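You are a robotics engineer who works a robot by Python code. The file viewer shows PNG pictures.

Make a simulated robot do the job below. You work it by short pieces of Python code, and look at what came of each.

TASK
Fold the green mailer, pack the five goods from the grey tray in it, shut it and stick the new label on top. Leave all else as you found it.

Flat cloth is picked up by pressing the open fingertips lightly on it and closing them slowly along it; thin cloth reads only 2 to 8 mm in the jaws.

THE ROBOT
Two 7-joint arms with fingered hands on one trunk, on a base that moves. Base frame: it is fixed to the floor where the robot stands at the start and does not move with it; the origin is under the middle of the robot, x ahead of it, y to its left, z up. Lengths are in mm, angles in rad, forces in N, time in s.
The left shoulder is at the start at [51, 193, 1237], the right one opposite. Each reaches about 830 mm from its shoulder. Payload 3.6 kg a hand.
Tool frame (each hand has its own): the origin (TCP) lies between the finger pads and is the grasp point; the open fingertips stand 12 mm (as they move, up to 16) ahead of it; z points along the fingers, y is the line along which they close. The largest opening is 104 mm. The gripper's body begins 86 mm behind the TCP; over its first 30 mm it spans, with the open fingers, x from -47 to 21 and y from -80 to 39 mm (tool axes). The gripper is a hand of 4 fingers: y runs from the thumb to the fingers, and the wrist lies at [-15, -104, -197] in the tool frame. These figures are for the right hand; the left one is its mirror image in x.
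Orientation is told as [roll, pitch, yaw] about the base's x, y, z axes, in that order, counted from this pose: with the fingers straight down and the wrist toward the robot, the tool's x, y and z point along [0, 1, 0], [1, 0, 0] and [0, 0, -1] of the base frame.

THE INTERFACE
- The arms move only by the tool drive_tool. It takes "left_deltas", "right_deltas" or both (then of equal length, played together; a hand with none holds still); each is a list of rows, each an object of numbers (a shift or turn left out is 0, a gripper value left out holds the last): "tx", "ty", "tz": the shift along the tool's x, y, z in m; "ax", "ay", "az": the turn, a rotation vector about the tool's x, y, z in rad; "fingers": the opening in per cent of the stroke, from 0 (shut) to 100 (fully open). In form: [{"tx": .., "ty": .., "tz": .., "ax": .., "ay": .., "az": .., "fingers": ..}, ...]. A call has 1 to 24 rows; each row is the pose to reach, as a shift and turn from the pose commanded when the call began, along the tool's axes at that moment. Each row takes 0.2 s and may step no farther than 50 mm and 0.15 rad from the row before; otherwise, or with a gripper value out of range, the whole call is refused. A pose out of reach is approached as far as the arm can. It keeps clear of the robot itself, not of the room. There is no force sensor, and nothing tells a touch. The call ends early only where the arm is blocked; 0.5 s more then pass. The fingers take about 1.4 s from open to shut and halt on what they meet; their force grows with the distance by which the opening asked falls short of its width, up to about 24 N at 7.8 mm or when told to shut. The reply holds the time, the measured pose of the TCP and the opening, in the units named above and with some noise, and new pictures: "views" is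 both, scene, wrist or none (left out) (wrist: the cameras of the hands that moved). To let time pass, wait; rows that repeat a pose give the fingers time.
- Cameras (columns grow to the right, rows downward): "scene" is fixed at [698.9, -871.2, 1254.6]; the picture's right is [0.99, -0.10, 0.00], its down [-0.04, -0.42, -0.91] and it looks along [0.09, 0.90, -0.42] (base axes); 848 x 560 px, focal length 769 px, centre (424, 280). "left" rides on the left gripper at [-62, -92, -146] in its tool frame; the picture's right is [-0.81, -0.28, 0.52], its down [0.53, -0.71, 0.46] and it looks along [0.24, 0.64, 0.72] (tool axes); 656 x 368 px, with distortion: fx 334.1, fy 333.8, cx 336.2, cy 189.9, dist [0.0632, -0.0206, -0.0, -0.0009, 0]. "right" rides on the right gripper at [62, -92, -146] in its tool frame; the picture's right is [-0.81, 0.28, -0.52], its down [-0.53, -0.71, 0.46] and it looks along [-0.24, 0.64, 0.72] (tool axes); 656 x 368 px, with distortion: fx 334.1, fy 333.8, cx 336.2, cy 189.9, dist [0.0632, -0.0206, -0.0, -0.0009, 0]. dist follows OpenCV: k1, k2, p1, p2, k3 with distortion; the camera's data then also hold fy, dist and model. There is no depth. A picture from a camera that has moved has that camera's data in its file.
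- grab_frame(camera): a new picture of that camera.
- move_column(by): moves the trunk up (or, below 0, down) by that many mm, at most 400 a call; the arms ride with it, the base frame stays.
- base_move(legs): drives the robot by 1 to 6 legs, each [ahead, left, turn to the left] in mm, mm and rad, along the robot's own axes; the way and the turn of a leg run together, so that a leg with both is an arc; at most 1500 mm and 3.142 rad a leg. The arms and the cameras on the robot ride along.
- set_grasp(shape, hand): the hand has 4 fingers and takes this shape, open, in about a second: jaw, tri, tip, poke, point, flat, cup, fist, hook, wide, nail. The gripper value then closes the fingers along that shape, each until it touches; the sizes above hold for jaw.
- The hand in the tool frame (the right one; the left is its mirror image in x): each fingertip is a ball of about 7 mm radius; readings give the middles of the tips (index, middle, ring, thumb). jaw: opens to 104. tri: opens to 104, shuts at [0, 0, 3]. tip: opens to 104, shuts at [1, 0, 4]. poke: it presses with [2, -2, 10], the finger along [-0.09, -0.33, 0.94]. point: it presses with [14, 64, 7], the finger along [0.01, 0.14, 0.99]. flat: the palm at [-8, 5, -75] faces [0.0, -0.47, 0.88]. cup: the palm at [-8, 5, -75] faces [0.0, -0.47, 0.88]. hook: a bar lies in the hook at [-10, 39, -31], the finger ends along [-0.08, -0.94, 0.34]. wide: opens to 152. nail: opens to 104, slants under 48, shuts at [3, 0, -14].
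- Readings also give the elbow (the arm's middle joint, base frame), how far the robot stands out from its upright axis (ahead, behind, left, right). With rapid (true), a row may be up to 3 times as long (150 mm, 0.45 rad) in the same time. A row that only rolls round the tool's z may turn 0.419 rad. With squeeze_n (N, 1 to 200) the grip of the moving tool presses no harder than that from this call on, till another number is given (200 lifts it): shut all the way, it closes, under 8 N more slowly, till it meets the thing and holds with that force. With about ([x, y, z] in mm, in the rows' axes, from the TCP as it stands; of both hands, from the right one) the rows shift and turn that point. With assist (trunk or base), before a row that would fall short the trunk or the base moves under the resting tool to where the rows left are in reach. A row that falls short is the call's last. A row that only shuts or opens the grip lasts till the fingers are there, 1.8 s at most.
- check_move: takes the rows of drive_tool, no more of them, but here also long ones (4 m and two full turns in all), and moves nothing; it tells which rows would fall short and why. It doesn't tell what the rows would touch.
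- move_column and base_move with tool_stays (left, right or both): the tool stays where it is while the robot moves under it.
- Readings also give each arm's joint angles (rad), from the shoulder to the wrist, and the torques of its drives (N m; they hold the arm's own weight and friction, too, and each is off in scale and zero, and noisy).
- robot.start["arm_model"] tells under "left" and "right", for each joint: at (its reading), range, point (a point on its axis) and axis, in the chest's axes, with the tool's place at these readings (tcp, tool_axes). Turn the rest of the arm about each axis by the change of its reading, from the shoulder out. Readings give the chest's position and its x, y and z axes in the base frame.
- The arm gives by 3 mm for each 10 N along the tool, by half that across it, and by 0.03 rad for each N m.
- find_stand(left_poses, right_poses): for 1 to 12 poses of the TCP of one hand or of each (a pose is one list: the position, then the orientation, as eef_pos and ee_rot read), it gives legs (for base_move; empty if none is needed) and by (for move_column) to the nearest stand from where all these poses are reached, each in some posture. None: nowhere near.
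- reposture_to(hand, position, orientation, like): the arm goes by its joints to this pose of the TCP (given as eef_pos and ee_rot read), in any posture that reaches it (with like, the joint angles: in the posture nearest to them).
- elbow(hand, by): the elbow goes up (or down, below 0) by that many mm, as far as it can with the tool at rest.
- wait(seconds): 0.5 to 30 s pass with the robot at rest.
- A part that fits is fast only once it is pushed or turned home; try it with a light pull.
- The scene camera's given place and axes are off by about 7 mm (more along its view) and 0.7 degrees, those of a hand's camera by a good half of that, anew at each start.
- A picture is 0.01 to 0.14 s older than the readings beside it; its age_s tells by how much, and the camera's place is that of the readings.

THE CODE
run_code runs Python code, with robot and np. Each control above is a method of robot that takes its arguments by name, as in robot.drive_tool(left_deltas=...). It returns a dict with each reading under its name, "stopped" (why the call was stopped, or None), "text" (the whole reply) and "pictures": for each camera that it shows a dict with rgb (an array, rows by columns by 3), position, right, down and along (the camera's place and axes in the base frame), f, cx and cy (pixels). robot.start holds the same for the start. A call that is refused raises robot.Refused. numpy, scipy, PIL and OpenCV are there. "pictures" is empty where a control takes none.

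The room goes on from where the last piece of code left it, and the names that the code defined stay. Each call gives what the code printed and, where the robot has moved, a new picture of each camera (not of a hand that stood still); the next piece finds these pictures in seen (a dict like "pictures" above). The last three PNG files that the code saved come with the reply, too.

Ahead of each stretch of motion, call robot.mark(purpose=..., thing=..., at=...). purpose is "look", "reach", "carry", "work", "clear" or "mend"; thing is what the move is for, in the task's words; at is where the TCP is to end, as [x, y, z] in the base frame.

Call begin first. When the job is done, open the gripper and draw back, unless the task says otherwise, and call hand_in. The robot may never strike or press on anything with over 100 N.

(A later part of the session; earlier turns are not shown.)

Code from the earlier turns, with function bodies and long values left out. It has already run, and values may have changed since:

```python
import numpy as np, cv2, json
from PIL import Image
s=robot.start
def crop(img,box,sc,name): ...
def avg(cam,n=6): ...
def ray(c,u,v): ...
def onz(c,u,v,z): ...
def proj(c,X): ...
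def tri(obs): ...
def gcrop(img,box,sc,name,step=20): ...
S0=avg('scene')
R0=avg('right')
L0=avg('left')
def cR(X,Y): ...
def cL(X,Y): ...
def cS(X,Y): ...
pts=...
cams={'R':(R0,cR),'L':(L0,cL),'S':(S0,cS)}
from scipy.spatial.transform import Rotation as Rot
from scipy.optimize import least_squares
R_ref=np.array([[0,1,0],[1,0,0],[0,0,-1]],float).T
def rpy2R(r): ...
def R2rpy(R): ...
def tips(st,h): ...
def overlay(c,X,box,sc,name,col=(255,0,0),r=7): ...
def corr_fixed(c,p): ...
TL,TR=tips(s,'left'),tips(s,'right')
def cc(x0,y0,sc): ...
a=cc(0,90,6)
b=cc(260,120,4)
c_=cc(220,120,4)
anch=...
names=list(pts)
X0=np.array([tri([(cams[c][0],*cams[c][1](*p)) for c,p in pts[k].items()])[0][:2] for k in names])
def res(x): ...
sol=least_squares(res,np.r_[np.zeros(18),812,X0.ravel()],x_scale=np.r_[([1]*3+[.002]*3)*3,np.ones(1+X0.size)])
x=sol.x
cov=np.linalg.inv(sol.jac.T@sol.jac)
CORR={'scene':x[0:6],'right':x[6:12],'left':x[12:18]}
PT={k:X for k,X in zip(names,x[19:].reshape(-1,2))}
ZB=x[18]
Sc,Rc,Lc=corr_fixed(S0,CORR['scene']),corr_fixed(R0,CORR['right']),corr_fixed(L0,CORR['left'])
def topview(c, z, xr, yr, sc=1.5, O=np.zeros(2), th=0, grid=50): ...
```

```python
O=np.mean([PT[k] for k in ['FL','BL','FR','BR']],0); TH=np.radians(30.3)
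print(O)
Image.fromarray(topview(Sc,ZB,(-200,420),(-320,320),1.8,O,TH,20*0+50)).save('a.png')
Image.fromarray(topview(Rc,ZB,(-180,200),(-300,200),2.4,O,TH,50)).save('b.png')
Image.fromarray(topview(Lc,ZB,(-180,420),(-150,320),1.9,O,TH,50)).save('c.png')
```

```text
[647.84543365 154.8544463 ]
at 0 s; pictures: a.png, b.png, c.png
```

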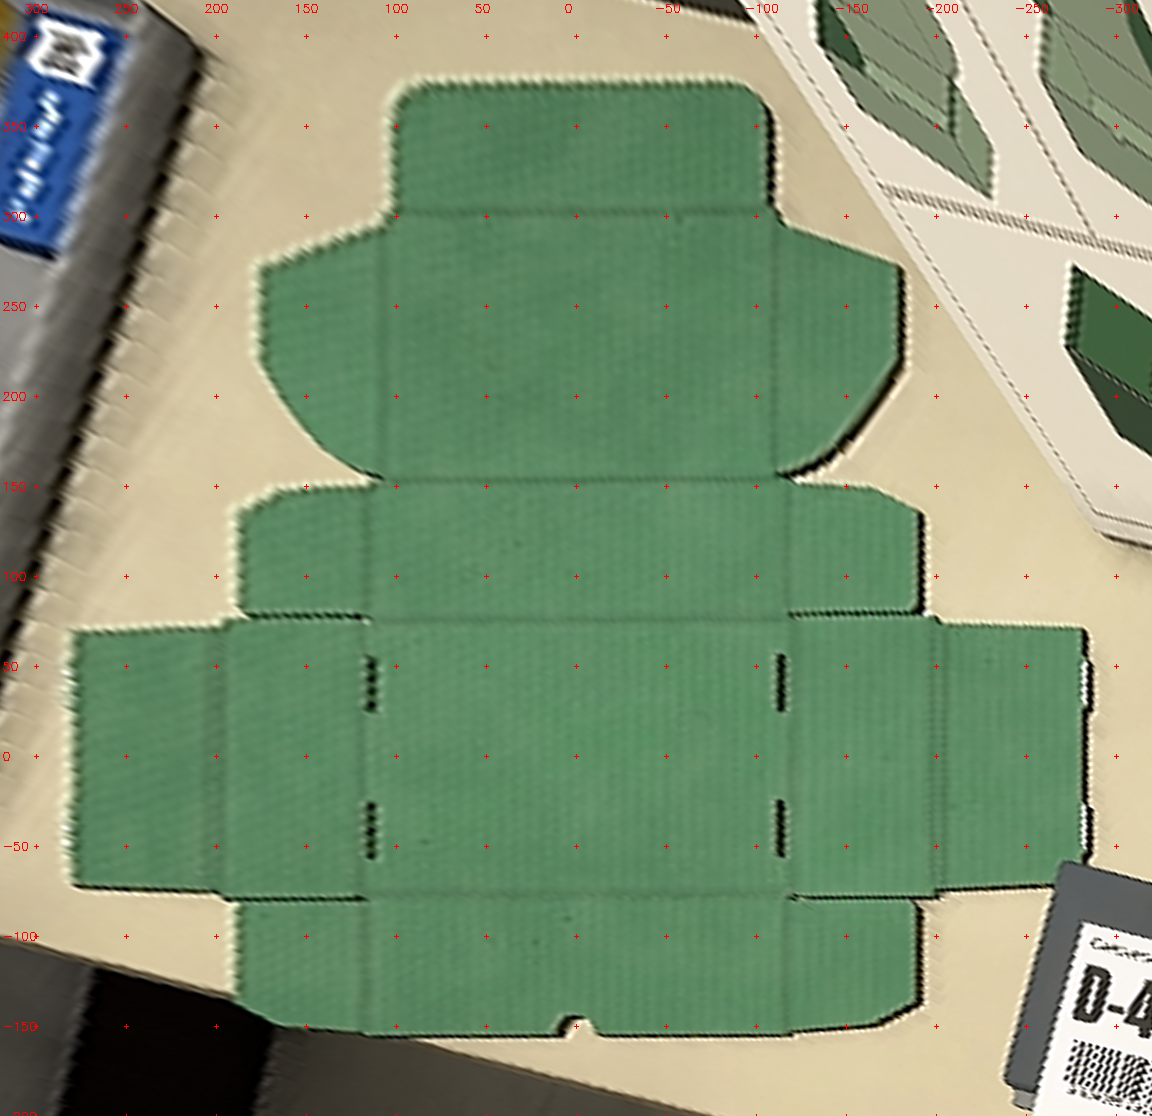

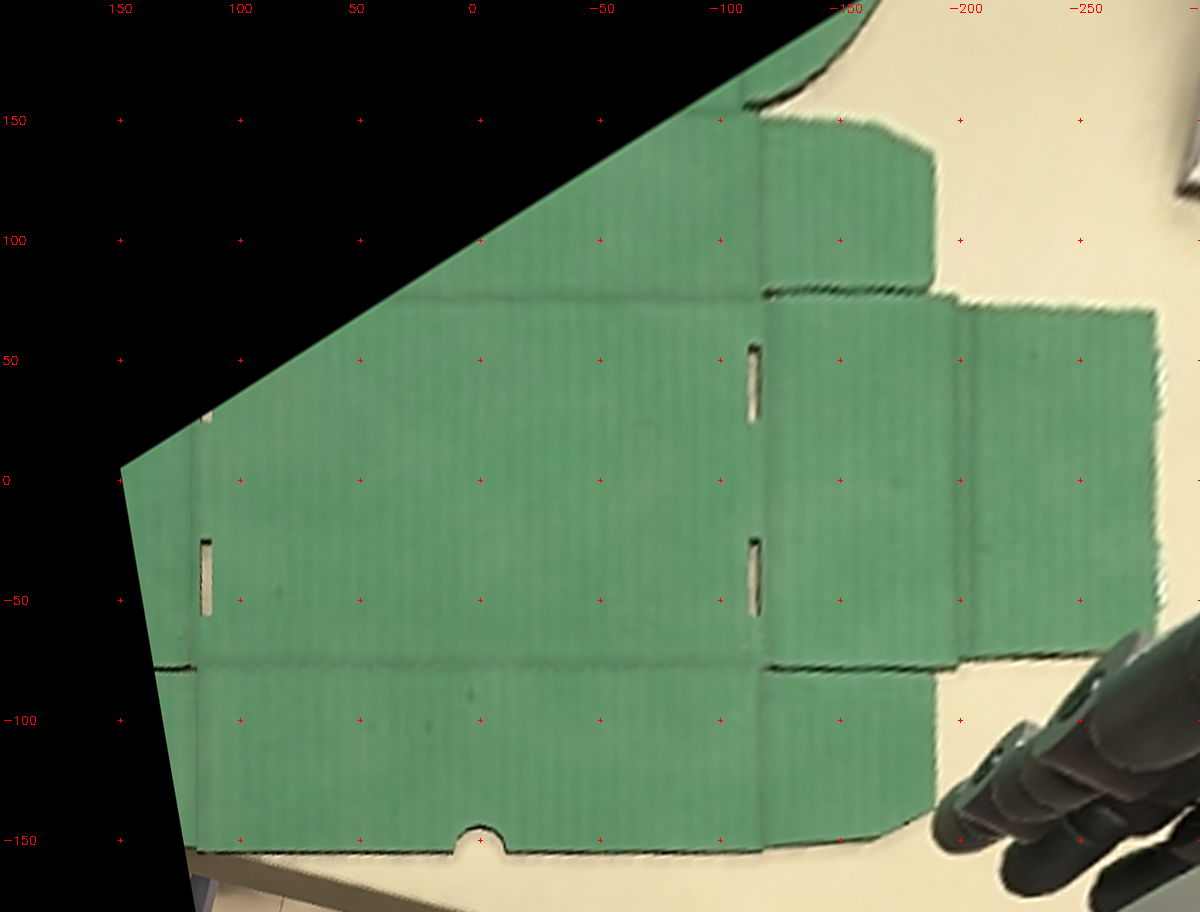

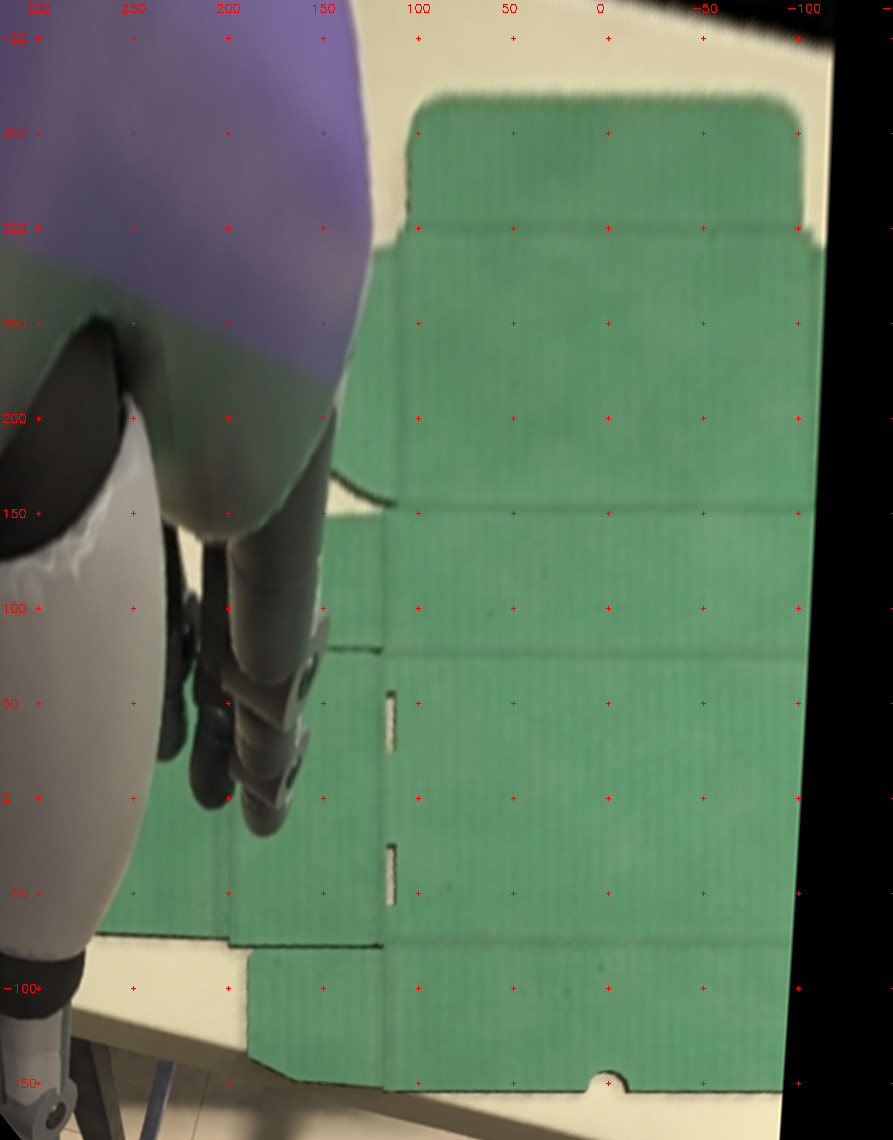

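```python
import time
ZT=ZB-2.5
# table edge
for c,uvs in [(Sc,[(160.5,165),(224,381),(255,487),(275,558)]),(Rc,[cR(160,545),cR(600,662),cR(1010,778)]),(Lc,[cL(895,523),cL(1355,75),cL(500,912)])]:
    print([onz(c,u,v,ZT)[:2].round(1).tolist() for u,v in uvs])
print('far',[onz(Sc,u,v,ZT)[:2].round(1).tolist() for u,v in [(439,137.5),(565,216)]])
print('board',[onz(Sc,u,v,ZT)[:2].round(1).tolist() for u,v in [(517,308),(768,533)]])
print('leg floor',onz(Rc,265,328,0).round(), onz(Lc,462,358,0).round())
# hand joints in tool frame
a=cc(0,90,6); a5=cc(0,30,5)
p0=np.array(s['right_eef_pos']);Rr=rpy2R(s['right_ee_rot'])
def ony(c,u,v,y):
    o,d=ray(c,u,v);return o+d*(y-o[1])/d[1]
for n,uv,xx in [('ring mcp',a(605,255),-38),('pip',a(780,467),-37),('dip',a(840,608),-36),('tip',a(868,685),-28),('th base',a(280,200),-10),('th mcp',a(275,385),-5),('ip',a(237,565),-8),('tip',a(232,668),0),('nail',a(180,695),0),('knuckle top',a5(585,440),0),('back',a5(330,240),0),('wrist top',a5(165,200),-15),('wrist bot',a5(0,345),-15),('palm bot',a5(250,465),-35),('palm bot2',a5(440,545),-35)]:
    print(n,(Rr.T@(ony(Sc,*uv,p0[1]+xx)-p0)).round())
Image.fromarray(cv2.resize(R0['rgb'],None,fx=2,fy=2,interpolation=cv2.INTER_CUBIC)).save('a.png')
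Image.fromarray(cv2.resize(L0['rgb'],None,fx=2,fy=2,interpolation=cv2.INTER_CUBIC)).save('b.png')
gcrop(S0['rgb'],(380,290,490,360),12,'c.png',10)
```

```text
[[330.1, 637.9], [557.4, -166.5], [606.2, -339.8], [629.4, -423.9]]
[[464.5, 159.6], [492.4, 67.7], [527.0, -52.4]]
[[465.3, 158.9], [512.0, -0.9], [421.1, 310.9]]
far [[901.6, 784.0], [1049.0, 277.5]]
board [[902.4, -34.2], [1020.9, -437.7]]
leg floor [ 649. -290.    0.] [446. 391.   0.]
ring mcp [-38.  31. -83.]
pip [-37.  54. -44.]
dip [-36.  59. -18.]
tip [-28.  60.  -1.]
th base [-10. -30. -87.]
th mcp [ -5. -40. -53.]
ip [ -8. -52. -21.]
tip [  0. -60.   1.]
nail [  0. -70.   6.]
knuckle top [  0.  39. -88.]
back [   0.   -5. -131.]
wrist top [ -15.  -30. -142.]
wrist bot [ -15.  -68. -114.]
palm bot [-35. -17. -93.]
palm bot2 [-35.  16. -76.]
at 0 s; pictures: a.png, b.png, c.png
```

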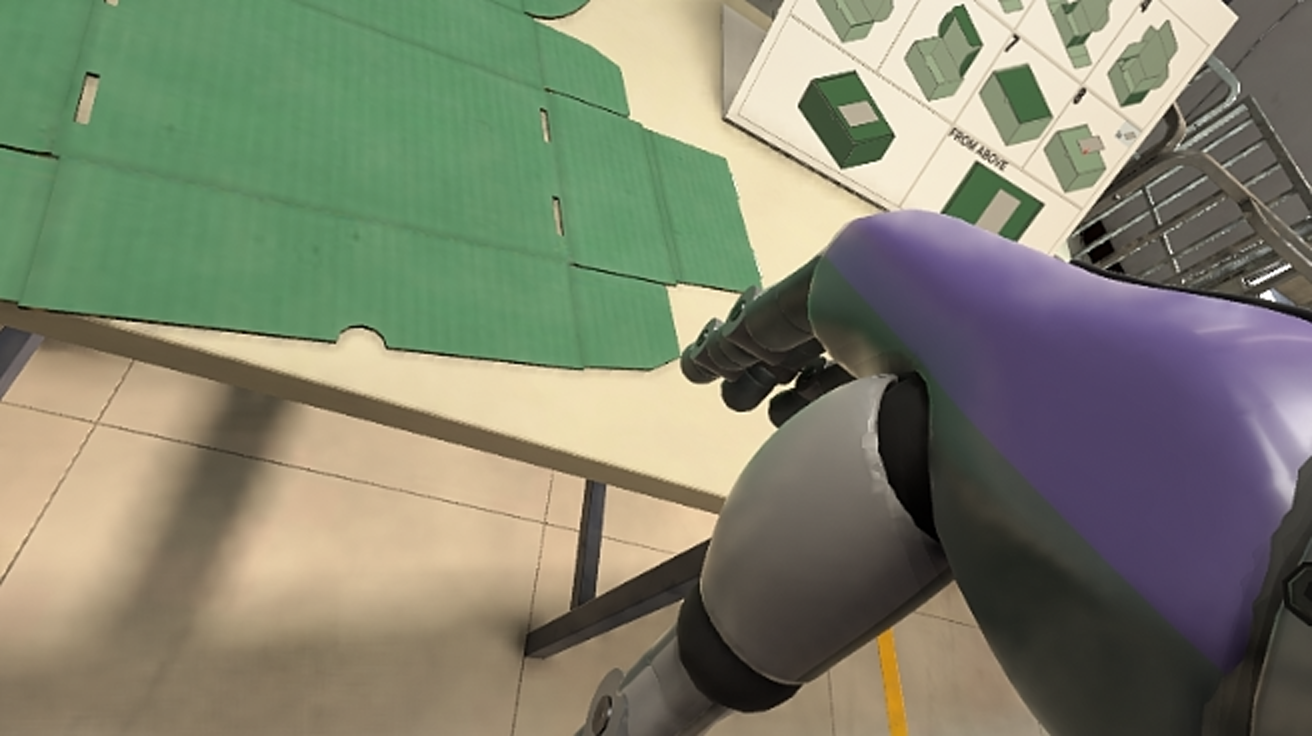

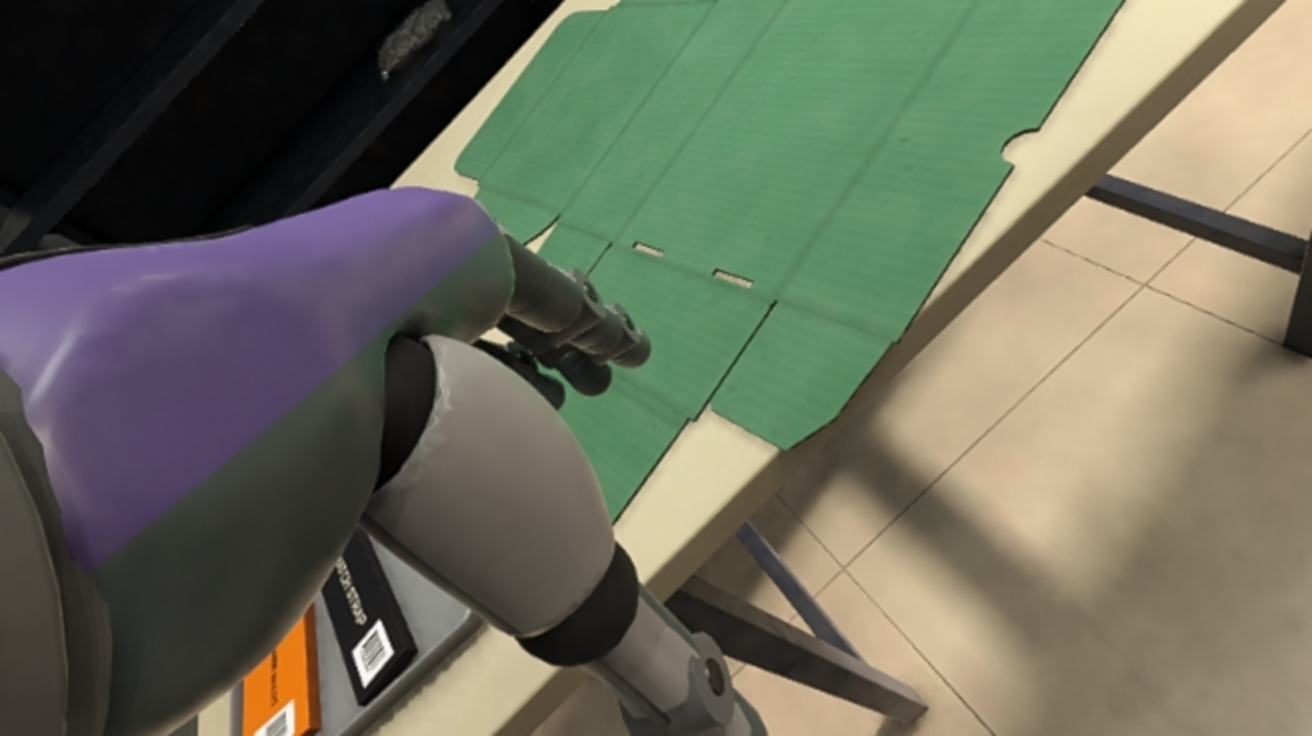

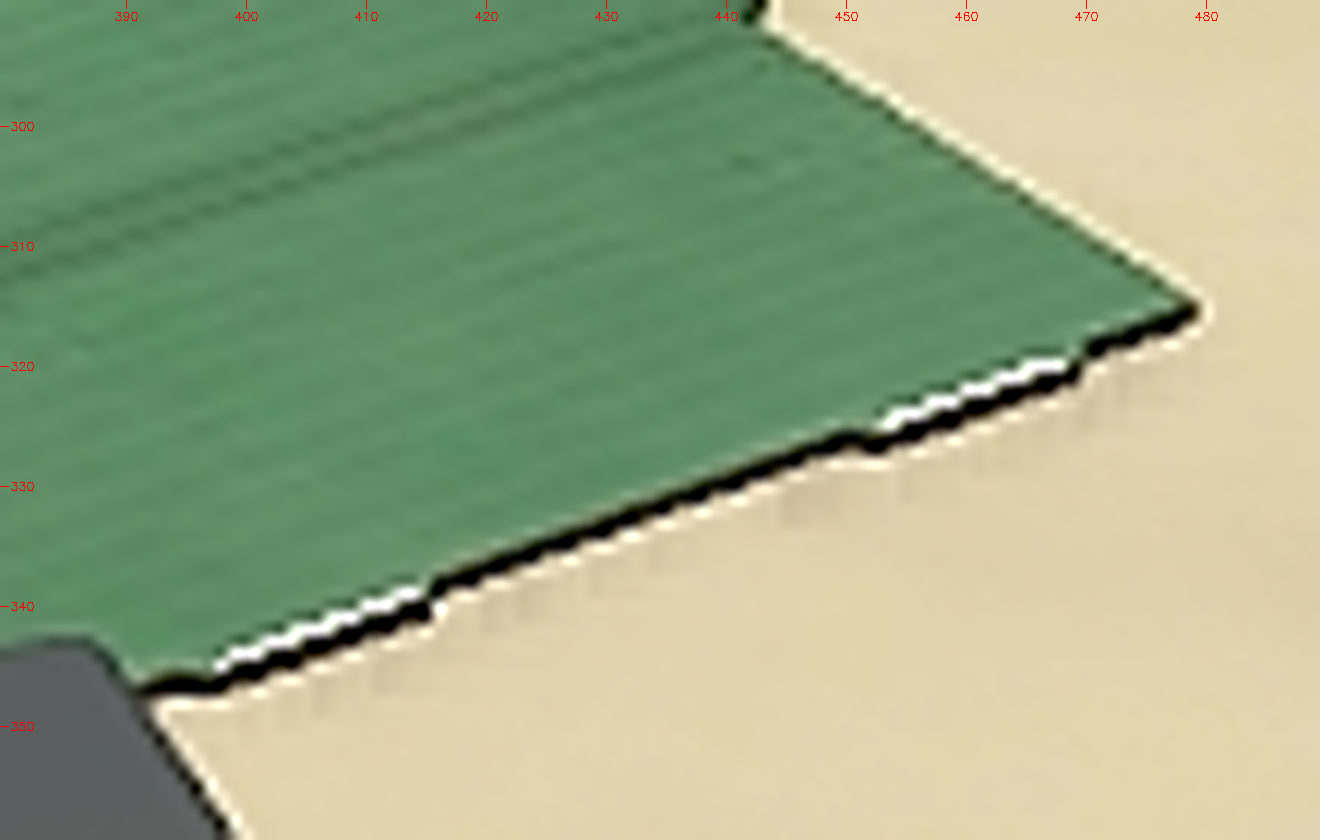

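```python
from scipy.spatial.transform import Slerp
AM=s['arm_model']
def fk(h,q):
    m=AM[h];R=np.eye(3);t=np.zeros(3);pts_=[];axs=[]
    for i in range(7):
        p=np.array(m['point'][i]);a=np.array(m['axis'][i]);a=a/np.linalg.norm(a)
        pts_.append(R@p+t);axs.append(R@a)
        Ri=Rot.from_rotvec(a*(q[i]-m['at'][i])).as_matrix()
        t=t+R@(p-Ri@p);R=R@Ri
    return R@np.array(m['tcp'])+t,R@np.array(m['tool_axes']).T,np.array(pts_),np.array(axs)
def ik(h,p,R,q0,chest,it=60):
    cp,cR_=chest; p=cR_.T@(p-cp);R=cR_.T@R
    rg=np.array(AM[h]['range']);q=np.array(q0,float);mid=rg.mean(1);hw=(rg[:,1]-rg[:,0])/2
    for k in range(it):
        t,Rt,P_,A=fk(h,q)
        e=np.r_[(p-t)/300,Rot.from_matrix(R@Rt.T).as_rotvec()]
        J=np.r_[np.cross(A,t-P_).T/300,A.T]
        Ji=J.T@np.linalg.inv(J@J.T+1e-3*np.eye(6))
        u=(q-mid)/hw
        dq=Ji@e+(np.eye(7)-Ji@J)@(-0.15*u**5)*(k<it-8)
        dq*=min(1,0.4/(np.abs(dq).max()+1e-9))
        q=np.clip(q+dq,rg[:,0],rg[:,1])
    t,Rt,P_,A=fk(h,q)
    return q,np.linalg.norm(p-t),np.minimum(q-rg[:,0],rg[:,1]-q),P_@cR_.T+cp
def Rz(a): return Rot.from_euler('z',a,degrees=True).as_matrix()
def Ry(a): return Rot.from_euler('y',a,degrees=True).as_matrix()
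def Rx(a): return Rot.from_euler('x',a,degrees=True).as_matrix()
def ori(yaw=0,pitch=0,roll=0): return Rz(yaw)@Ry(pitch)@Rx(roll)@R_ref   # pitch<0: fingers tip forward
print(ori(0,-60).round(2))
ch0=(np.array(s['chest position'])-[4.9,-2.6,0],np.array(s['chest axes']).T)
keys=[('left','drag0',(125,60,9),ori(-45)),('left','drag1',(0,70,9),ori(-60)),
('right','fw0',(-150,0,10),ori(0,-60)),('right','fw0y',(-150,0,10),ori(25,-60)),('right','fw1',(-76,0,55),ori(0,0)),('right','fw1y',(-76,0,55),ori(25,0)),
('left','bw0',(130,200,10),ori(-90,-13)),('left','bw1',(40,200,60),ori(-90,-13)),
('right','hold',(0,0,9),ori(30,-10)),('right','ear',(-85,-170,40),ori(0,0)),('right','earb',(85,-170,40),ori(60,0)),
('right','side0',(0,-170,120),ori(90,-45)),('right','side1',(0,-116,40),ori(90,0)),('right','flap',(-80,-200,0),ori(30,-60)),
('right','lid',(76,-100,250),ori(60,-50))]
for D in (500,560,620):
  for dz in (0,):
    print('D',D)
    for h,n,p,R in keys:
        q,e,mg,P_=ik(h,np.array(p)+[D,0,800+dz],R,AM[h]['at'],ch0)
        print('  ',h,n,q.round(2),'err %.0f margin %.2f'%(e,mg.min()),'elbow',P_[3].round(),'wr',P_[5].round())
```

```text
[[ 0.    0.5   0.87]
 [ 1.    0.    0.  ]
 [ 0.    0.87 -0.5 ]]
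D 500
   left drag0 [ 1.18  0.17 -0.65  0.89  0.87 -0.96 -0.53] err 0 margin 0.57 elbow [ 288.  232. 1041.] wr [ 562.  144. 1006.]
   left drag1 [ 0.88  0.43 -0.66  1.52  0.94 -1.12 -0.53] err 0 margin 0.83 elbow [208. 309. 994.] wr [ 461.  168. 1006.]
   right fw0 [ 0.27  0.31 -1.17  1.6  -1.79 -1.24  1.94] err 0 margin 0.72 elbow [  26. -261.  933.] wr [127. -15. 818.]
   right fw0y [ 0.44  0.6  -1.32  1.7  -1.84 -0.98  2.21] err 0 margin 0.79 elbow [  72. -343.  965.] wr [ 154. -108.  818.]
   right fw1 [ 0.62  0.15 -0.76  2.   -0.17 -1.61  0.75] err 0 margin 0.39 elbow [ 143. -215.  940.] wr [ 320.  -15. 1052.]
   right fw1y [ 0.74  0.37 -0.83  2.02  0.23 -1.4   0.52] err 0 margin 0.49 elbow [ 173. -281.  966.] wr [ 336.  -58. 1052.]
   left bw0 [ 1.35  0.32 -0.46  0.43  1.38 -1.53 -1.81] err 71 margin 0.40 elbow [ 310.  280. 1091.] wr [ 584.  326. 1008.]
   left bw1 [ 1.21  0.53 -0.62  0.86  1.67 -1.49 -1.59] err 0 margin 0.52 elbow [ 268.  339. 1069.] wr [ 555.  346. 1029.]
   right hold [ 0.74  0.34 -0.78  1.71  0.27 -0.94  0.32] err 0 margin 0.75 elbow [ 175. -276.  965.] wr [389. -82. 985.]
   right ear [ 0.4   0.57 -0.43  2.17  0.17 -1.38  0.65] err 0 margin 0.34 elbow [  82. -349.  970.] wr [ 311. -185. 1037.]
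   right earb [ 1.14  0.48 -0.62  1.09  1.23 -1.17 -0.89] err 0 margin 0.84 elbow [ 261. -319. 1049.] wr [ 546. -268. 1037.]
   right side0 [ 1.01  0.52 -0.31  0.9   2.02 -1.66 -1.67] err 0 margin 0.35 elbow [ 233. -337. 1034.] wr [ 515. -383.  986.]
   right side1 [ 1.13  0.56 -0.84  1.32  1.46 -1.3  -1.15] err 0 margin 0.71 elbow [ 251. -337. 1051.] wr [ 515. -220. 1037.]
   right flap [ 0.06  0.45 -0.11  1.45 -0.29  0.74  0.65] err 0 margin 0.86 elbow [ -12. -324.  960.] wr [ 234. -325.  808.]
   right lid [ 0.87  0.47 -0.18  1.56  1.74 -0.97 -1.03] err 0 margin 0.87 elbow [ 207. -327. 1005.] wr [ 480. -296. 1097.]
D 560
   left drag0 [ 1.53 -0.08 -0.86  0.04  1.38 -0.75 -1.01] err 30 margin 0.00 elbow [ 337.  147. 1130.] wr [ 596.  137. 1002.]
   left drag1 [ 1.05  0.33 -0.67  1.2   1.02 -1.09 -0.69] err 0 margin 0.73 elbow [ 253.  278. 1017.] wr [ 521.  168. 1006.]
   right fw0 [ 0.38  0.28 -1.12  1.52 -1.71 -1.16  1.96] err 0 margin 0.68 elbow [  61. -251.  930.] wr [187. -15. 818.]
   right fw0y [-0.   -0.02 -0.24  1.61 -0.52  0.48  0.39] err 0 margin 0.38 elbow [ -41. -176.  937.] wr [ 214. -108.  818.]
   right fw1 [ 0.82  0.17 -0.8   1.8  -0.02 -1.53  0.81] err 0 margin 0.47 elbow [ 198. -223.  965.] wr [ 380.  -15. 1052.]
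   right fw1y [ 0.88  0.33 -0.82  1.81  0.33 -1.32  0.47] err 0 margin 0.69 elbow [ 211. -269.  983.] wr [ 396.  -58. 1052.]
   left bw0 [ 1.51  0.23 -0.5   0.14  1.36 -1.48 -1.94] err 115 margin 0.11 elbow [ 336.  252. 1132.] wr [ 597.  312. 1023.]
   left bw1 [ 1.4   0.34 -0.47  0.43  1.43 -1.57 -1.77] err 25 margin 0.40 elbow [ 316.  288. 1106.] wr [ 592.  339. 1039.]
   right hold [ 0.9   0.28 -0.79  1.46  0.38 -0.86  0.24] err 0 margin 0.68 elbow [ 218. -256.  984.] wr [449. -82. 985.]
   right ear [ 0.58  0.51 -0.45  1.97  0.22 -1.35  0.59] err 0 margin 0.54 elbow [ 130. -332.  971.] wr [ 371. -185. 1037.]
   right earb [ 1.43  0.24 -0.55  0.41  1.21 -1.14 -1.25] err 0 margin 0.38 elbow [ 326. -248. 1108.] wr [ 606. -268. 1037.]
   right side0 [ 1.46  0.34 -0.32  0.09  1.78 -1.82 -2.  ] err 15 margin 0.06 elbow [ 322. -284. 1123.] wr [ 563. -380.  994.]
   right side1 [ 1.29  0.38 -0.82  0.9   1.46 -1.35 -1.36] err 0 margin 0.66 elbow [ 295. -286. 1073.] wr [ 575. -220. 1037.]
   right flap [ 0.27  0.5  -0.26  1.3  -0.17  0.72  0.61] err 0 margin 0.90 elbow [  47. -333.  959.] wr [ 294. -325.  808.]
   right lid [ 1.07  0.36 -0.18  1.23  1.73 -1.06 -1.17] err 0 margin 0.76 elbow [ 258. -296. 1032.] wr [ 540. -296. 1097.]
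D 620
   left drag0 [ 1.49 -0.05 -0.97  0.16  1.43 -0.74 -0.92] err 92 margin 0.12 elbow [ 333.  156. 1116.] wr [595. 129. 998.]
   left drag1 [ 1.26  0.16 -0.64  0.71  1.09 -1.04 -0.94] err 0 margin 0.56 elbow [ 303.  228. 1060.] wr [ 581.  168. 1006.]
   right fw0 [ 0.5   0.23 -1.09  1.4  -1.65 -1.09  1.99] err 0 margin 0.64 elbow [ 100. -237.  932.] wr [247. -15. 818.]
   right fw0y [ 0.18 -0.03 -0.23  1.47 -0.54  0.45  0.45] err 0 margin 0.37 elbow [  14. -174.  926.] wr [ 274. -108.  818.]
   right fw1 [ 0.98  0.16 -0.82  1.56  0.08 -1.42  0.82] err 0 margin 0.56 elbow [ 242. -218.  994.] wr [ 440.  -15. 1052.]
   right fw1y [ 1.01  0.26 -0.81  1.56  0.41 -1.22  0.38] err 0 margin 0.67 elbow [ 246. -251. 1003.] wr [ 456.  -58. 1052.]
   left bw0 [ 1.55  0.2  -0.48  0.11  1.27 -1.49 -1.93] err 170 margin 0.08 elbow [ 342.  244. 1145.] wr [ 606.  301. 1040.]
   left bw1 [ 1.56  0.26 -0.52  0.16  1.42 -1.52 -1.89] err 69 margin 0.13 elbow [ 339.  260. 1146.] wr [ 606.  325. 1054.]
   right hold [ 1.07  0.2  -0.81  1.13  0.53 -0.74  0.11] err 0 margin 0.60 elbow [ 262. -230. 1013.] wr [509. -82. 985.]
   right ear [ 0.75  0.44 -0.48  1.73  0.26 -1.29  0.52] err 0 margin 0.72 elbow [ 177. -312.  980.] wr [ 431. -185. 1037.]
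   right earb [ 1.58  0.11 -0.61  0.07  1.26 -1.08 -1.4 ] err 60 margin 0.04 elbow [ 347. -208. 1150.] wr [ 613. -245. 1043.]
   right side0 [ 1.34  0.38 -0.3   0.43  1.85 -1.76 -1.78] err 70 margin 0.24 elbow [ 304. -297. 1095.] wr [ 574. -372. 1021.]
   right side1 [ 1.44  0.2  -0.72  0.48  1.35 -1.38 -1.56] err 26 margin 0.45 elbow [ 328. -232. 1106.] wr [ 610. -215. 1043.]
   right flap [ 0.51  0.51 -0.43  1.08 -0.05  0.74  0.57] err 0 margin 0.91 elbow [ 112. -332.  966.] wr [ 354. -325.  808.]
   right lid [ 1.34  0.25 -0.14  0.73  1.71 -1.15 -1.41] err 0 margin 0.65 elbow [ 313. -262. 1089.] wr [ 600. -296. 1097.]
at 0 s; pictures: none, as the robot has not moved
```

```python
TA=15.8; T0=np.array([465.,159.,ZT])
def tab(u,v,z=0): return T0+Rz(TA)@np.array([u,v,z],float)
def untab(p): return Rz(-TA)@(np.array(p,float)-T0)
BO=tab(50,-54,0)
def pose6(p,R): return [float(a) for a in p]+[float(a) for a in R2rpy(R)]
Lp=[pose6(BO+Rz(TA)@np.array(p),Rz(TA)@R) for h,n,p,R in keys if h=='left']
Rp=[pose6(BO+Rz(TA)@np.array(p),Rz(TA)@R) for h,n,p,R in keys if h=='right']
r=robot.find_stand(left_poses=Lp,right_poses=Rp);print(r['text'])
print(untab([4.9,-2.6,0]))
# tray, printer
for n,uv,z in [('tray',(202,190),ZT+15),('tray',(446,164),ZT+15),('tray',(418,141),ZT+15),('tray',(195,159),ZT+15),('pr b',(313,506),ZT),('pr b',(432,477),ZT)]:
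    print(n,untab(onz(Sc,*uv,z)).round())
pb=onz(Sc,432,477,ZT)
for H in (70,75,80,85): print(H,proj(Sc,pb+[0,0,H]).round(1))
```

```text
legs: [[75.0, 0.0, 0.0]]
by: -200.0
[-486.71698674  -30.21828609 -799.63100428]
tray [ 54. 265.  15.]
tray [507. 249.  15.]
tray [517. 422.  15.]
tray [ 65. 462.  15.]
pr b [  41. -560.    0.]
pr b [ 148. -563.    0.]
70 [[432.3 411.2]]
75 [[432.3 406.3]]
80 [[432.3 401.3]]
85 [[432.3 396.3]]
at 0 s; pictures: scene
```

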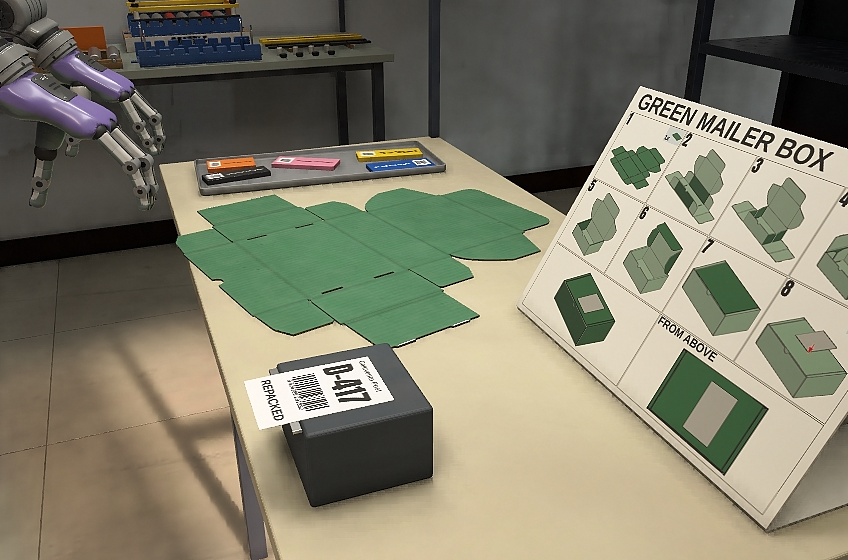

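```python
ST=None
def upd(r):
    global ST; ST=r; return r
def show(r=None):
    r=r or ST
    print('t',r['time'],'stopped',r['stopped'])
    for h in ('left','right'):
        print(h,'tab',untab(r[h+'_eef_pos']).round(1),'rpy',np.degrees(R2rpy(Rz(-TA)@rpy2R(r[h+'_ee_rot']))).round(1),'gap',r[h+'_finger_gap'],'q',np.round(r[h+'_joint angles'],2))
tgt=tab(-425,-54)
robot.mark(purpose='reach',thing='green mailer',at=[float(a) for a in tab(0,0,60)])
r=upd(robot.base_move(legs=[[float(tgt[0]-4.9),float(tgt[1]+2.6),float(np.radians(TA))]]))
R1,L1=avg('right',3),avg('left',3)
print(r['text'])
r=upd(robot.move_column(by=-80))
print(r['text'])
```

```text
time: 1.7
left_eef_pos: [340.2, 352.2, 937.9]
left_ee_rot: [0.0, 0.001, 0.273]
left_finger_gap: 104.1
left_shape: jaw
left_fingertips: [[-5.7, 57.8, 3.0], [11.1, 58.8, 3.2], [27.3, 60.8, 0.2], [0.2, -59.2, 2.1]]
left_joint angles: [0.204, 0.422, 0.227, 2.51, 0.459, -1.698, 0.213]
left_joint torques: [4.44, 4.59, 2.28, 3.14, -0.12, 0.53, 0.05]
left_elbow: [9.2, 325.1, 953.8]
right_eef_pos: [479.8, 79.1, 965.2]
right_ee_rot: [0.0, -0.001, 0.272]
right_finger_gap: 103.4
right_shape: jaw
right_fingertips: [[5.5, 58.9, 3.2], [-11.8, 59.7, 4.1], [-28.3, 58.8, -0.1], [0.1, -58.6, 2.0]]
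right_joint angles: [0.749, 0.115, -0.632, 2.271, -0.073, -1.984, 0.609]
right_joint torques: [7.74, -2.38, 2.37, 7.87, -0.32, 0.8, -0.06]
right_elbow: [303.8, -152.0, 958.8]
trunk travel left (down, up): [-465.0, 72.0]
robot x, y, heading: [64.2, 1.0, 0.272]
stands out: [495.0, 260.0, 394.0, 284.0]
chest position: [97.1, 10.8, 1245.1]
chest axes: [[0.8974, 0.2511, -0.3627], [-0.2694, 0.963, 0.0], [0.3493, 0.0977, 0.9319]]
time: 3.2
left_eef_pos: [320.3, 347.3, 814.8]
left_ee_rot: [-0.001, 0.133, 0.277]
left_finger_gap: 104.1
left_shape: jaw
left_fingertips: [[-5.7, 57.8, 3.0], [11.1, 58.8, 3.2], [27.3, 60.8, 0.2], [0.2, -59.2, 2.1]]
left_joint angles: [0.192, 0.539, 0.192, 2.513, 0.501, -1.648, 0.326]
left_joint torques: [2.34, 4.26, 2.76, 3.05, -0.23, 0.55, 0.01]
left_elbow: [-15.0, 351.7, 890.9]
right_eef_pos: [478.3, 80.5, 886.5]
right_ee_rot: [0.002, 0.002, 0.274]
right_finger_gap: 103.4
right_shape: jaw
right_fingertips: [[5.5, 58.9, 3.2], [-11.8, 59.7, 4.1], [-28.3, 58.8, -0.1], [0.1, -58.6, 2.0]]
right_joint angles: [0.733, -0.096, -0.525, 2.347, -0.314, -1.993, 0.325]
right_joint torques: [6.18, -4.44, -0.51, 8.29, -0.28, 0.77, 0.0]
right_elbow: [266.4, -95.5, 851.8]
trunk travel left (down, up): [-385.0, 152.0]
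robot x, y, heading: [64.5, 1.0, 0.274]
stands out: [495.0, 263.0, 430.0, 260.0]
chest position: [120.5, 18.1, 1160.0]
chest axes: [[0.8385, 0.235, -0.4916], [-0.2698, 0.9629, 0.0], [0.4734, 0.1326, 0.8708]]
the left hand was carried 20.0 mm aside
at 3 s; pictures: scene, right, left
```

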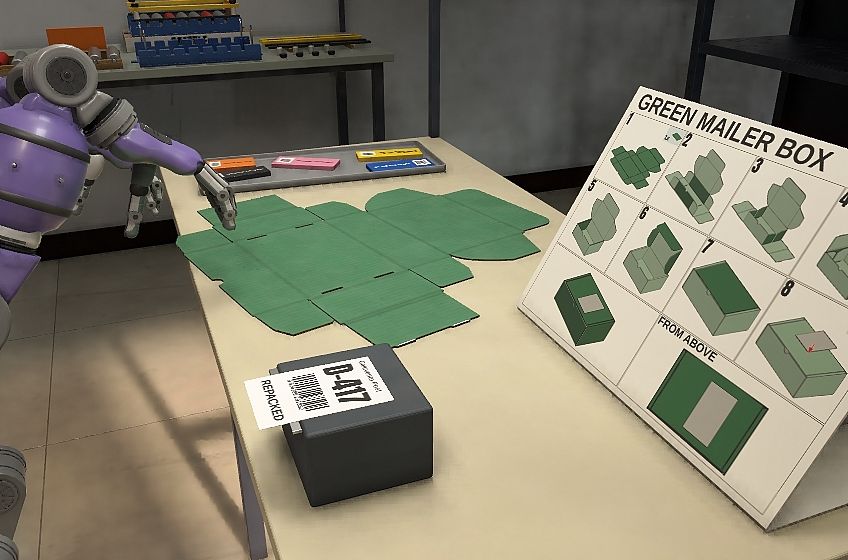

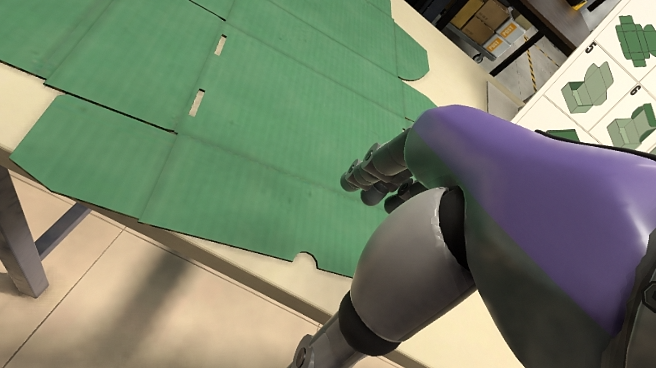

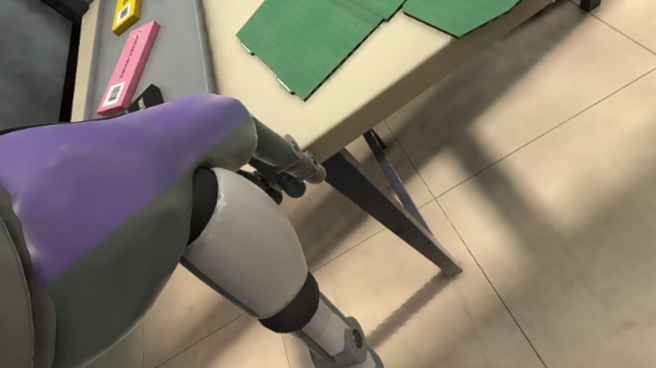

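```python
def cal(cam,p): return corr_fixed(p,CORR[cam])
def look(cam,n=3): return cal(cam,avg(cam,n))
def H4(R=np.eye(3),t=(0,0,0)):
    M=np.eye(4);M[:3,:3]=R;M[:3,3]=t;return M
def hinge(p,ax,deg):
    R=Rot.from_rotvec(np.array(ax,float)*np.radians(deg)).as_matrix();p=np.array(p,float);return H4(R,p-R@p)
A0=dict(f=0,b=0,lid=0,tuck=0,dL=0,dR=0,fL=0,fR=0,bL=0,bR=0,oL=0,oR=0,iL=0,iR=0)
def panels(A):
    A={**A0,**A};out={}
    def put(n,M,poly): P_=np.c_[np.array(poly,float),np.zeros(len(poly)),np.ones(len(poly))]; out[n]=(P_@M.T)[:,:3]
    I=np.eye(4)
    put('base',I,[(-76,-120),(76,-120),(76,120),(-76,120)])
    F=hinge((-76,0,0),(0,1,0),A['f']);B=hinge((76,0,0),(0,-1,0),A['b'])
    put('f',F,[(-76,-117.5),(-76,117.5),(-154,117.5),(-154,11),(-143,0),(-154,-11),(-154,-117.5)])
    put('b',B,[(76,-117.5),(154,-117.5),(154,117.5),(76,117.5)])
    Ld=B@hinge((154,0,0),(0,-1,0),A['lid']);put('lid',Ld,[(154,-109.5),(301,-109.5),(301,109.5),(154,109.5)])
    put('tuck',Ld@hinge((301,0,0),(0,-1,0),A['tuck']),[(301,-104),(355,-104),(367,-99),(372,-87),(372,87),(367,99),(355,104),(301,104)])
    for sg,n in ((1,'L'),(-1,'R')):
        m=lambda P_:[(x,sg*y) for x,y in P_]
        put('f'+n,F@hinge((0,sg*117.5,0),(sg,0,0),A['f'+n]),m([(-79,117.5),(-79,189),(-136,189),(-148,166),(-152,117.5)]))
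        put('b'+n,B@hinge((0,sg*117.5,0),(sg,0,0),A['b'+n]),m([(79,117.5),(79,189),(136,189),(148,166),(152,117.5)]))
        put('d'+n,Ld@hinge((0,sg*109.5,0),(sg,0,0),A['d'+n]),m([(156,109.5),(168,139),(190,161),(218,179),(272,179),(293,109.5)]))
        Om=hinge((0,sg*120,0),(sg,0,0),A['o'+n]);put('o'+n,Om,m([(-78,120),(78,120),(78,198),(-78,198)]))
        Im=Om@hinge((0,sg*198,0),(sg,0,0),A['i'+n]/2)@hinge((0,sg*204.5,0),(sg,0,0),A['i'+n]/2)
        put('i'+n,Im,m([(-73,204.5),(73,204.5),(71,281),(-71,281)]))
        for k,(x0,x1) in enumerate(((-56,-25),(25,56))): put('s%s%d'%(n,k),I,m([(x0,112),(x1,112),(x1,116.5),(x0,116.5)]))
    return out
def boxM(u,v,yaw): return H4(Rz(TA+yaw),tab(u,v,ZB-ZT))
def app(M,P_): return np.atleast_2d(P_)@M[:3,:3].T+M[:3,3]
def draw(c,M,A,box=None,sc=2,name=None,extra=None,only=None):
    h,w=c['rgb'].shape[:2];x0,y0,x1,y1=box or (0,0,w,h)
    im=cv2.resize(c['rgb'][y0:y1,x0:x1],None,fx=sc,fy=sc,interpolation=cv2.INTER_CUBIC).copy()
    if M is not None:
      for n,P_ in panels(A).items():
        if only and n not in only: continue
        W=app(M,P_)
        for i in range(len(W)):
            a_,b_=W[i],W[(i+1)%len(W)];N=max(2,int(np.linalg.norm(a_-b_)/4))
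            Q=a_+np.linspace(0,1,N)[:,None]*(b_-a_);d=Q-c['position'];ok=d@c['along']>0.55*np.linalg.norm(d,axis=1)
            if ok.any():
              for u,v in proj(c,Q[ok]): cv2.circle(im,(int((u-x0+.5)*sc),int((v-y0+.5)*sc)),1,(255,0,0),-1)
    if extra is not None:
        for P_,(u,v) in zip(extra,proj(c,extra)):
            z=(P_-c['position'])@c['along']
            if z>20: cv2.circle(im,(int((u-x0+.5)*sc),int((v-y0+.5)*sc)),max(2,int(7*c['f']/z*sc)),(0,255,255),1)
    if name: Image.fromarray(im).save(name)
    return im
uO=untab([*O,ZB]);print(uO)
BM=boxM(uO[0],uO[1],30.3-TA)
R2,L2,S2=look('right'),look('left'),look('scene')
draw(R2,BM,{},(0,0,460,300),3,'a.png');draw(L2,BM,{},(60,0,560,180),3,'b.png')
draw(S2,BM,{},(100,140,400,340),4,'c.png',extra=np.r_[tips(ST,'left'),tips(ST,'right')])
```

```text
[174.8084139  -53.77412621   2.5       ]
at 3 s; pictures: a.png, b.png, c.png
```

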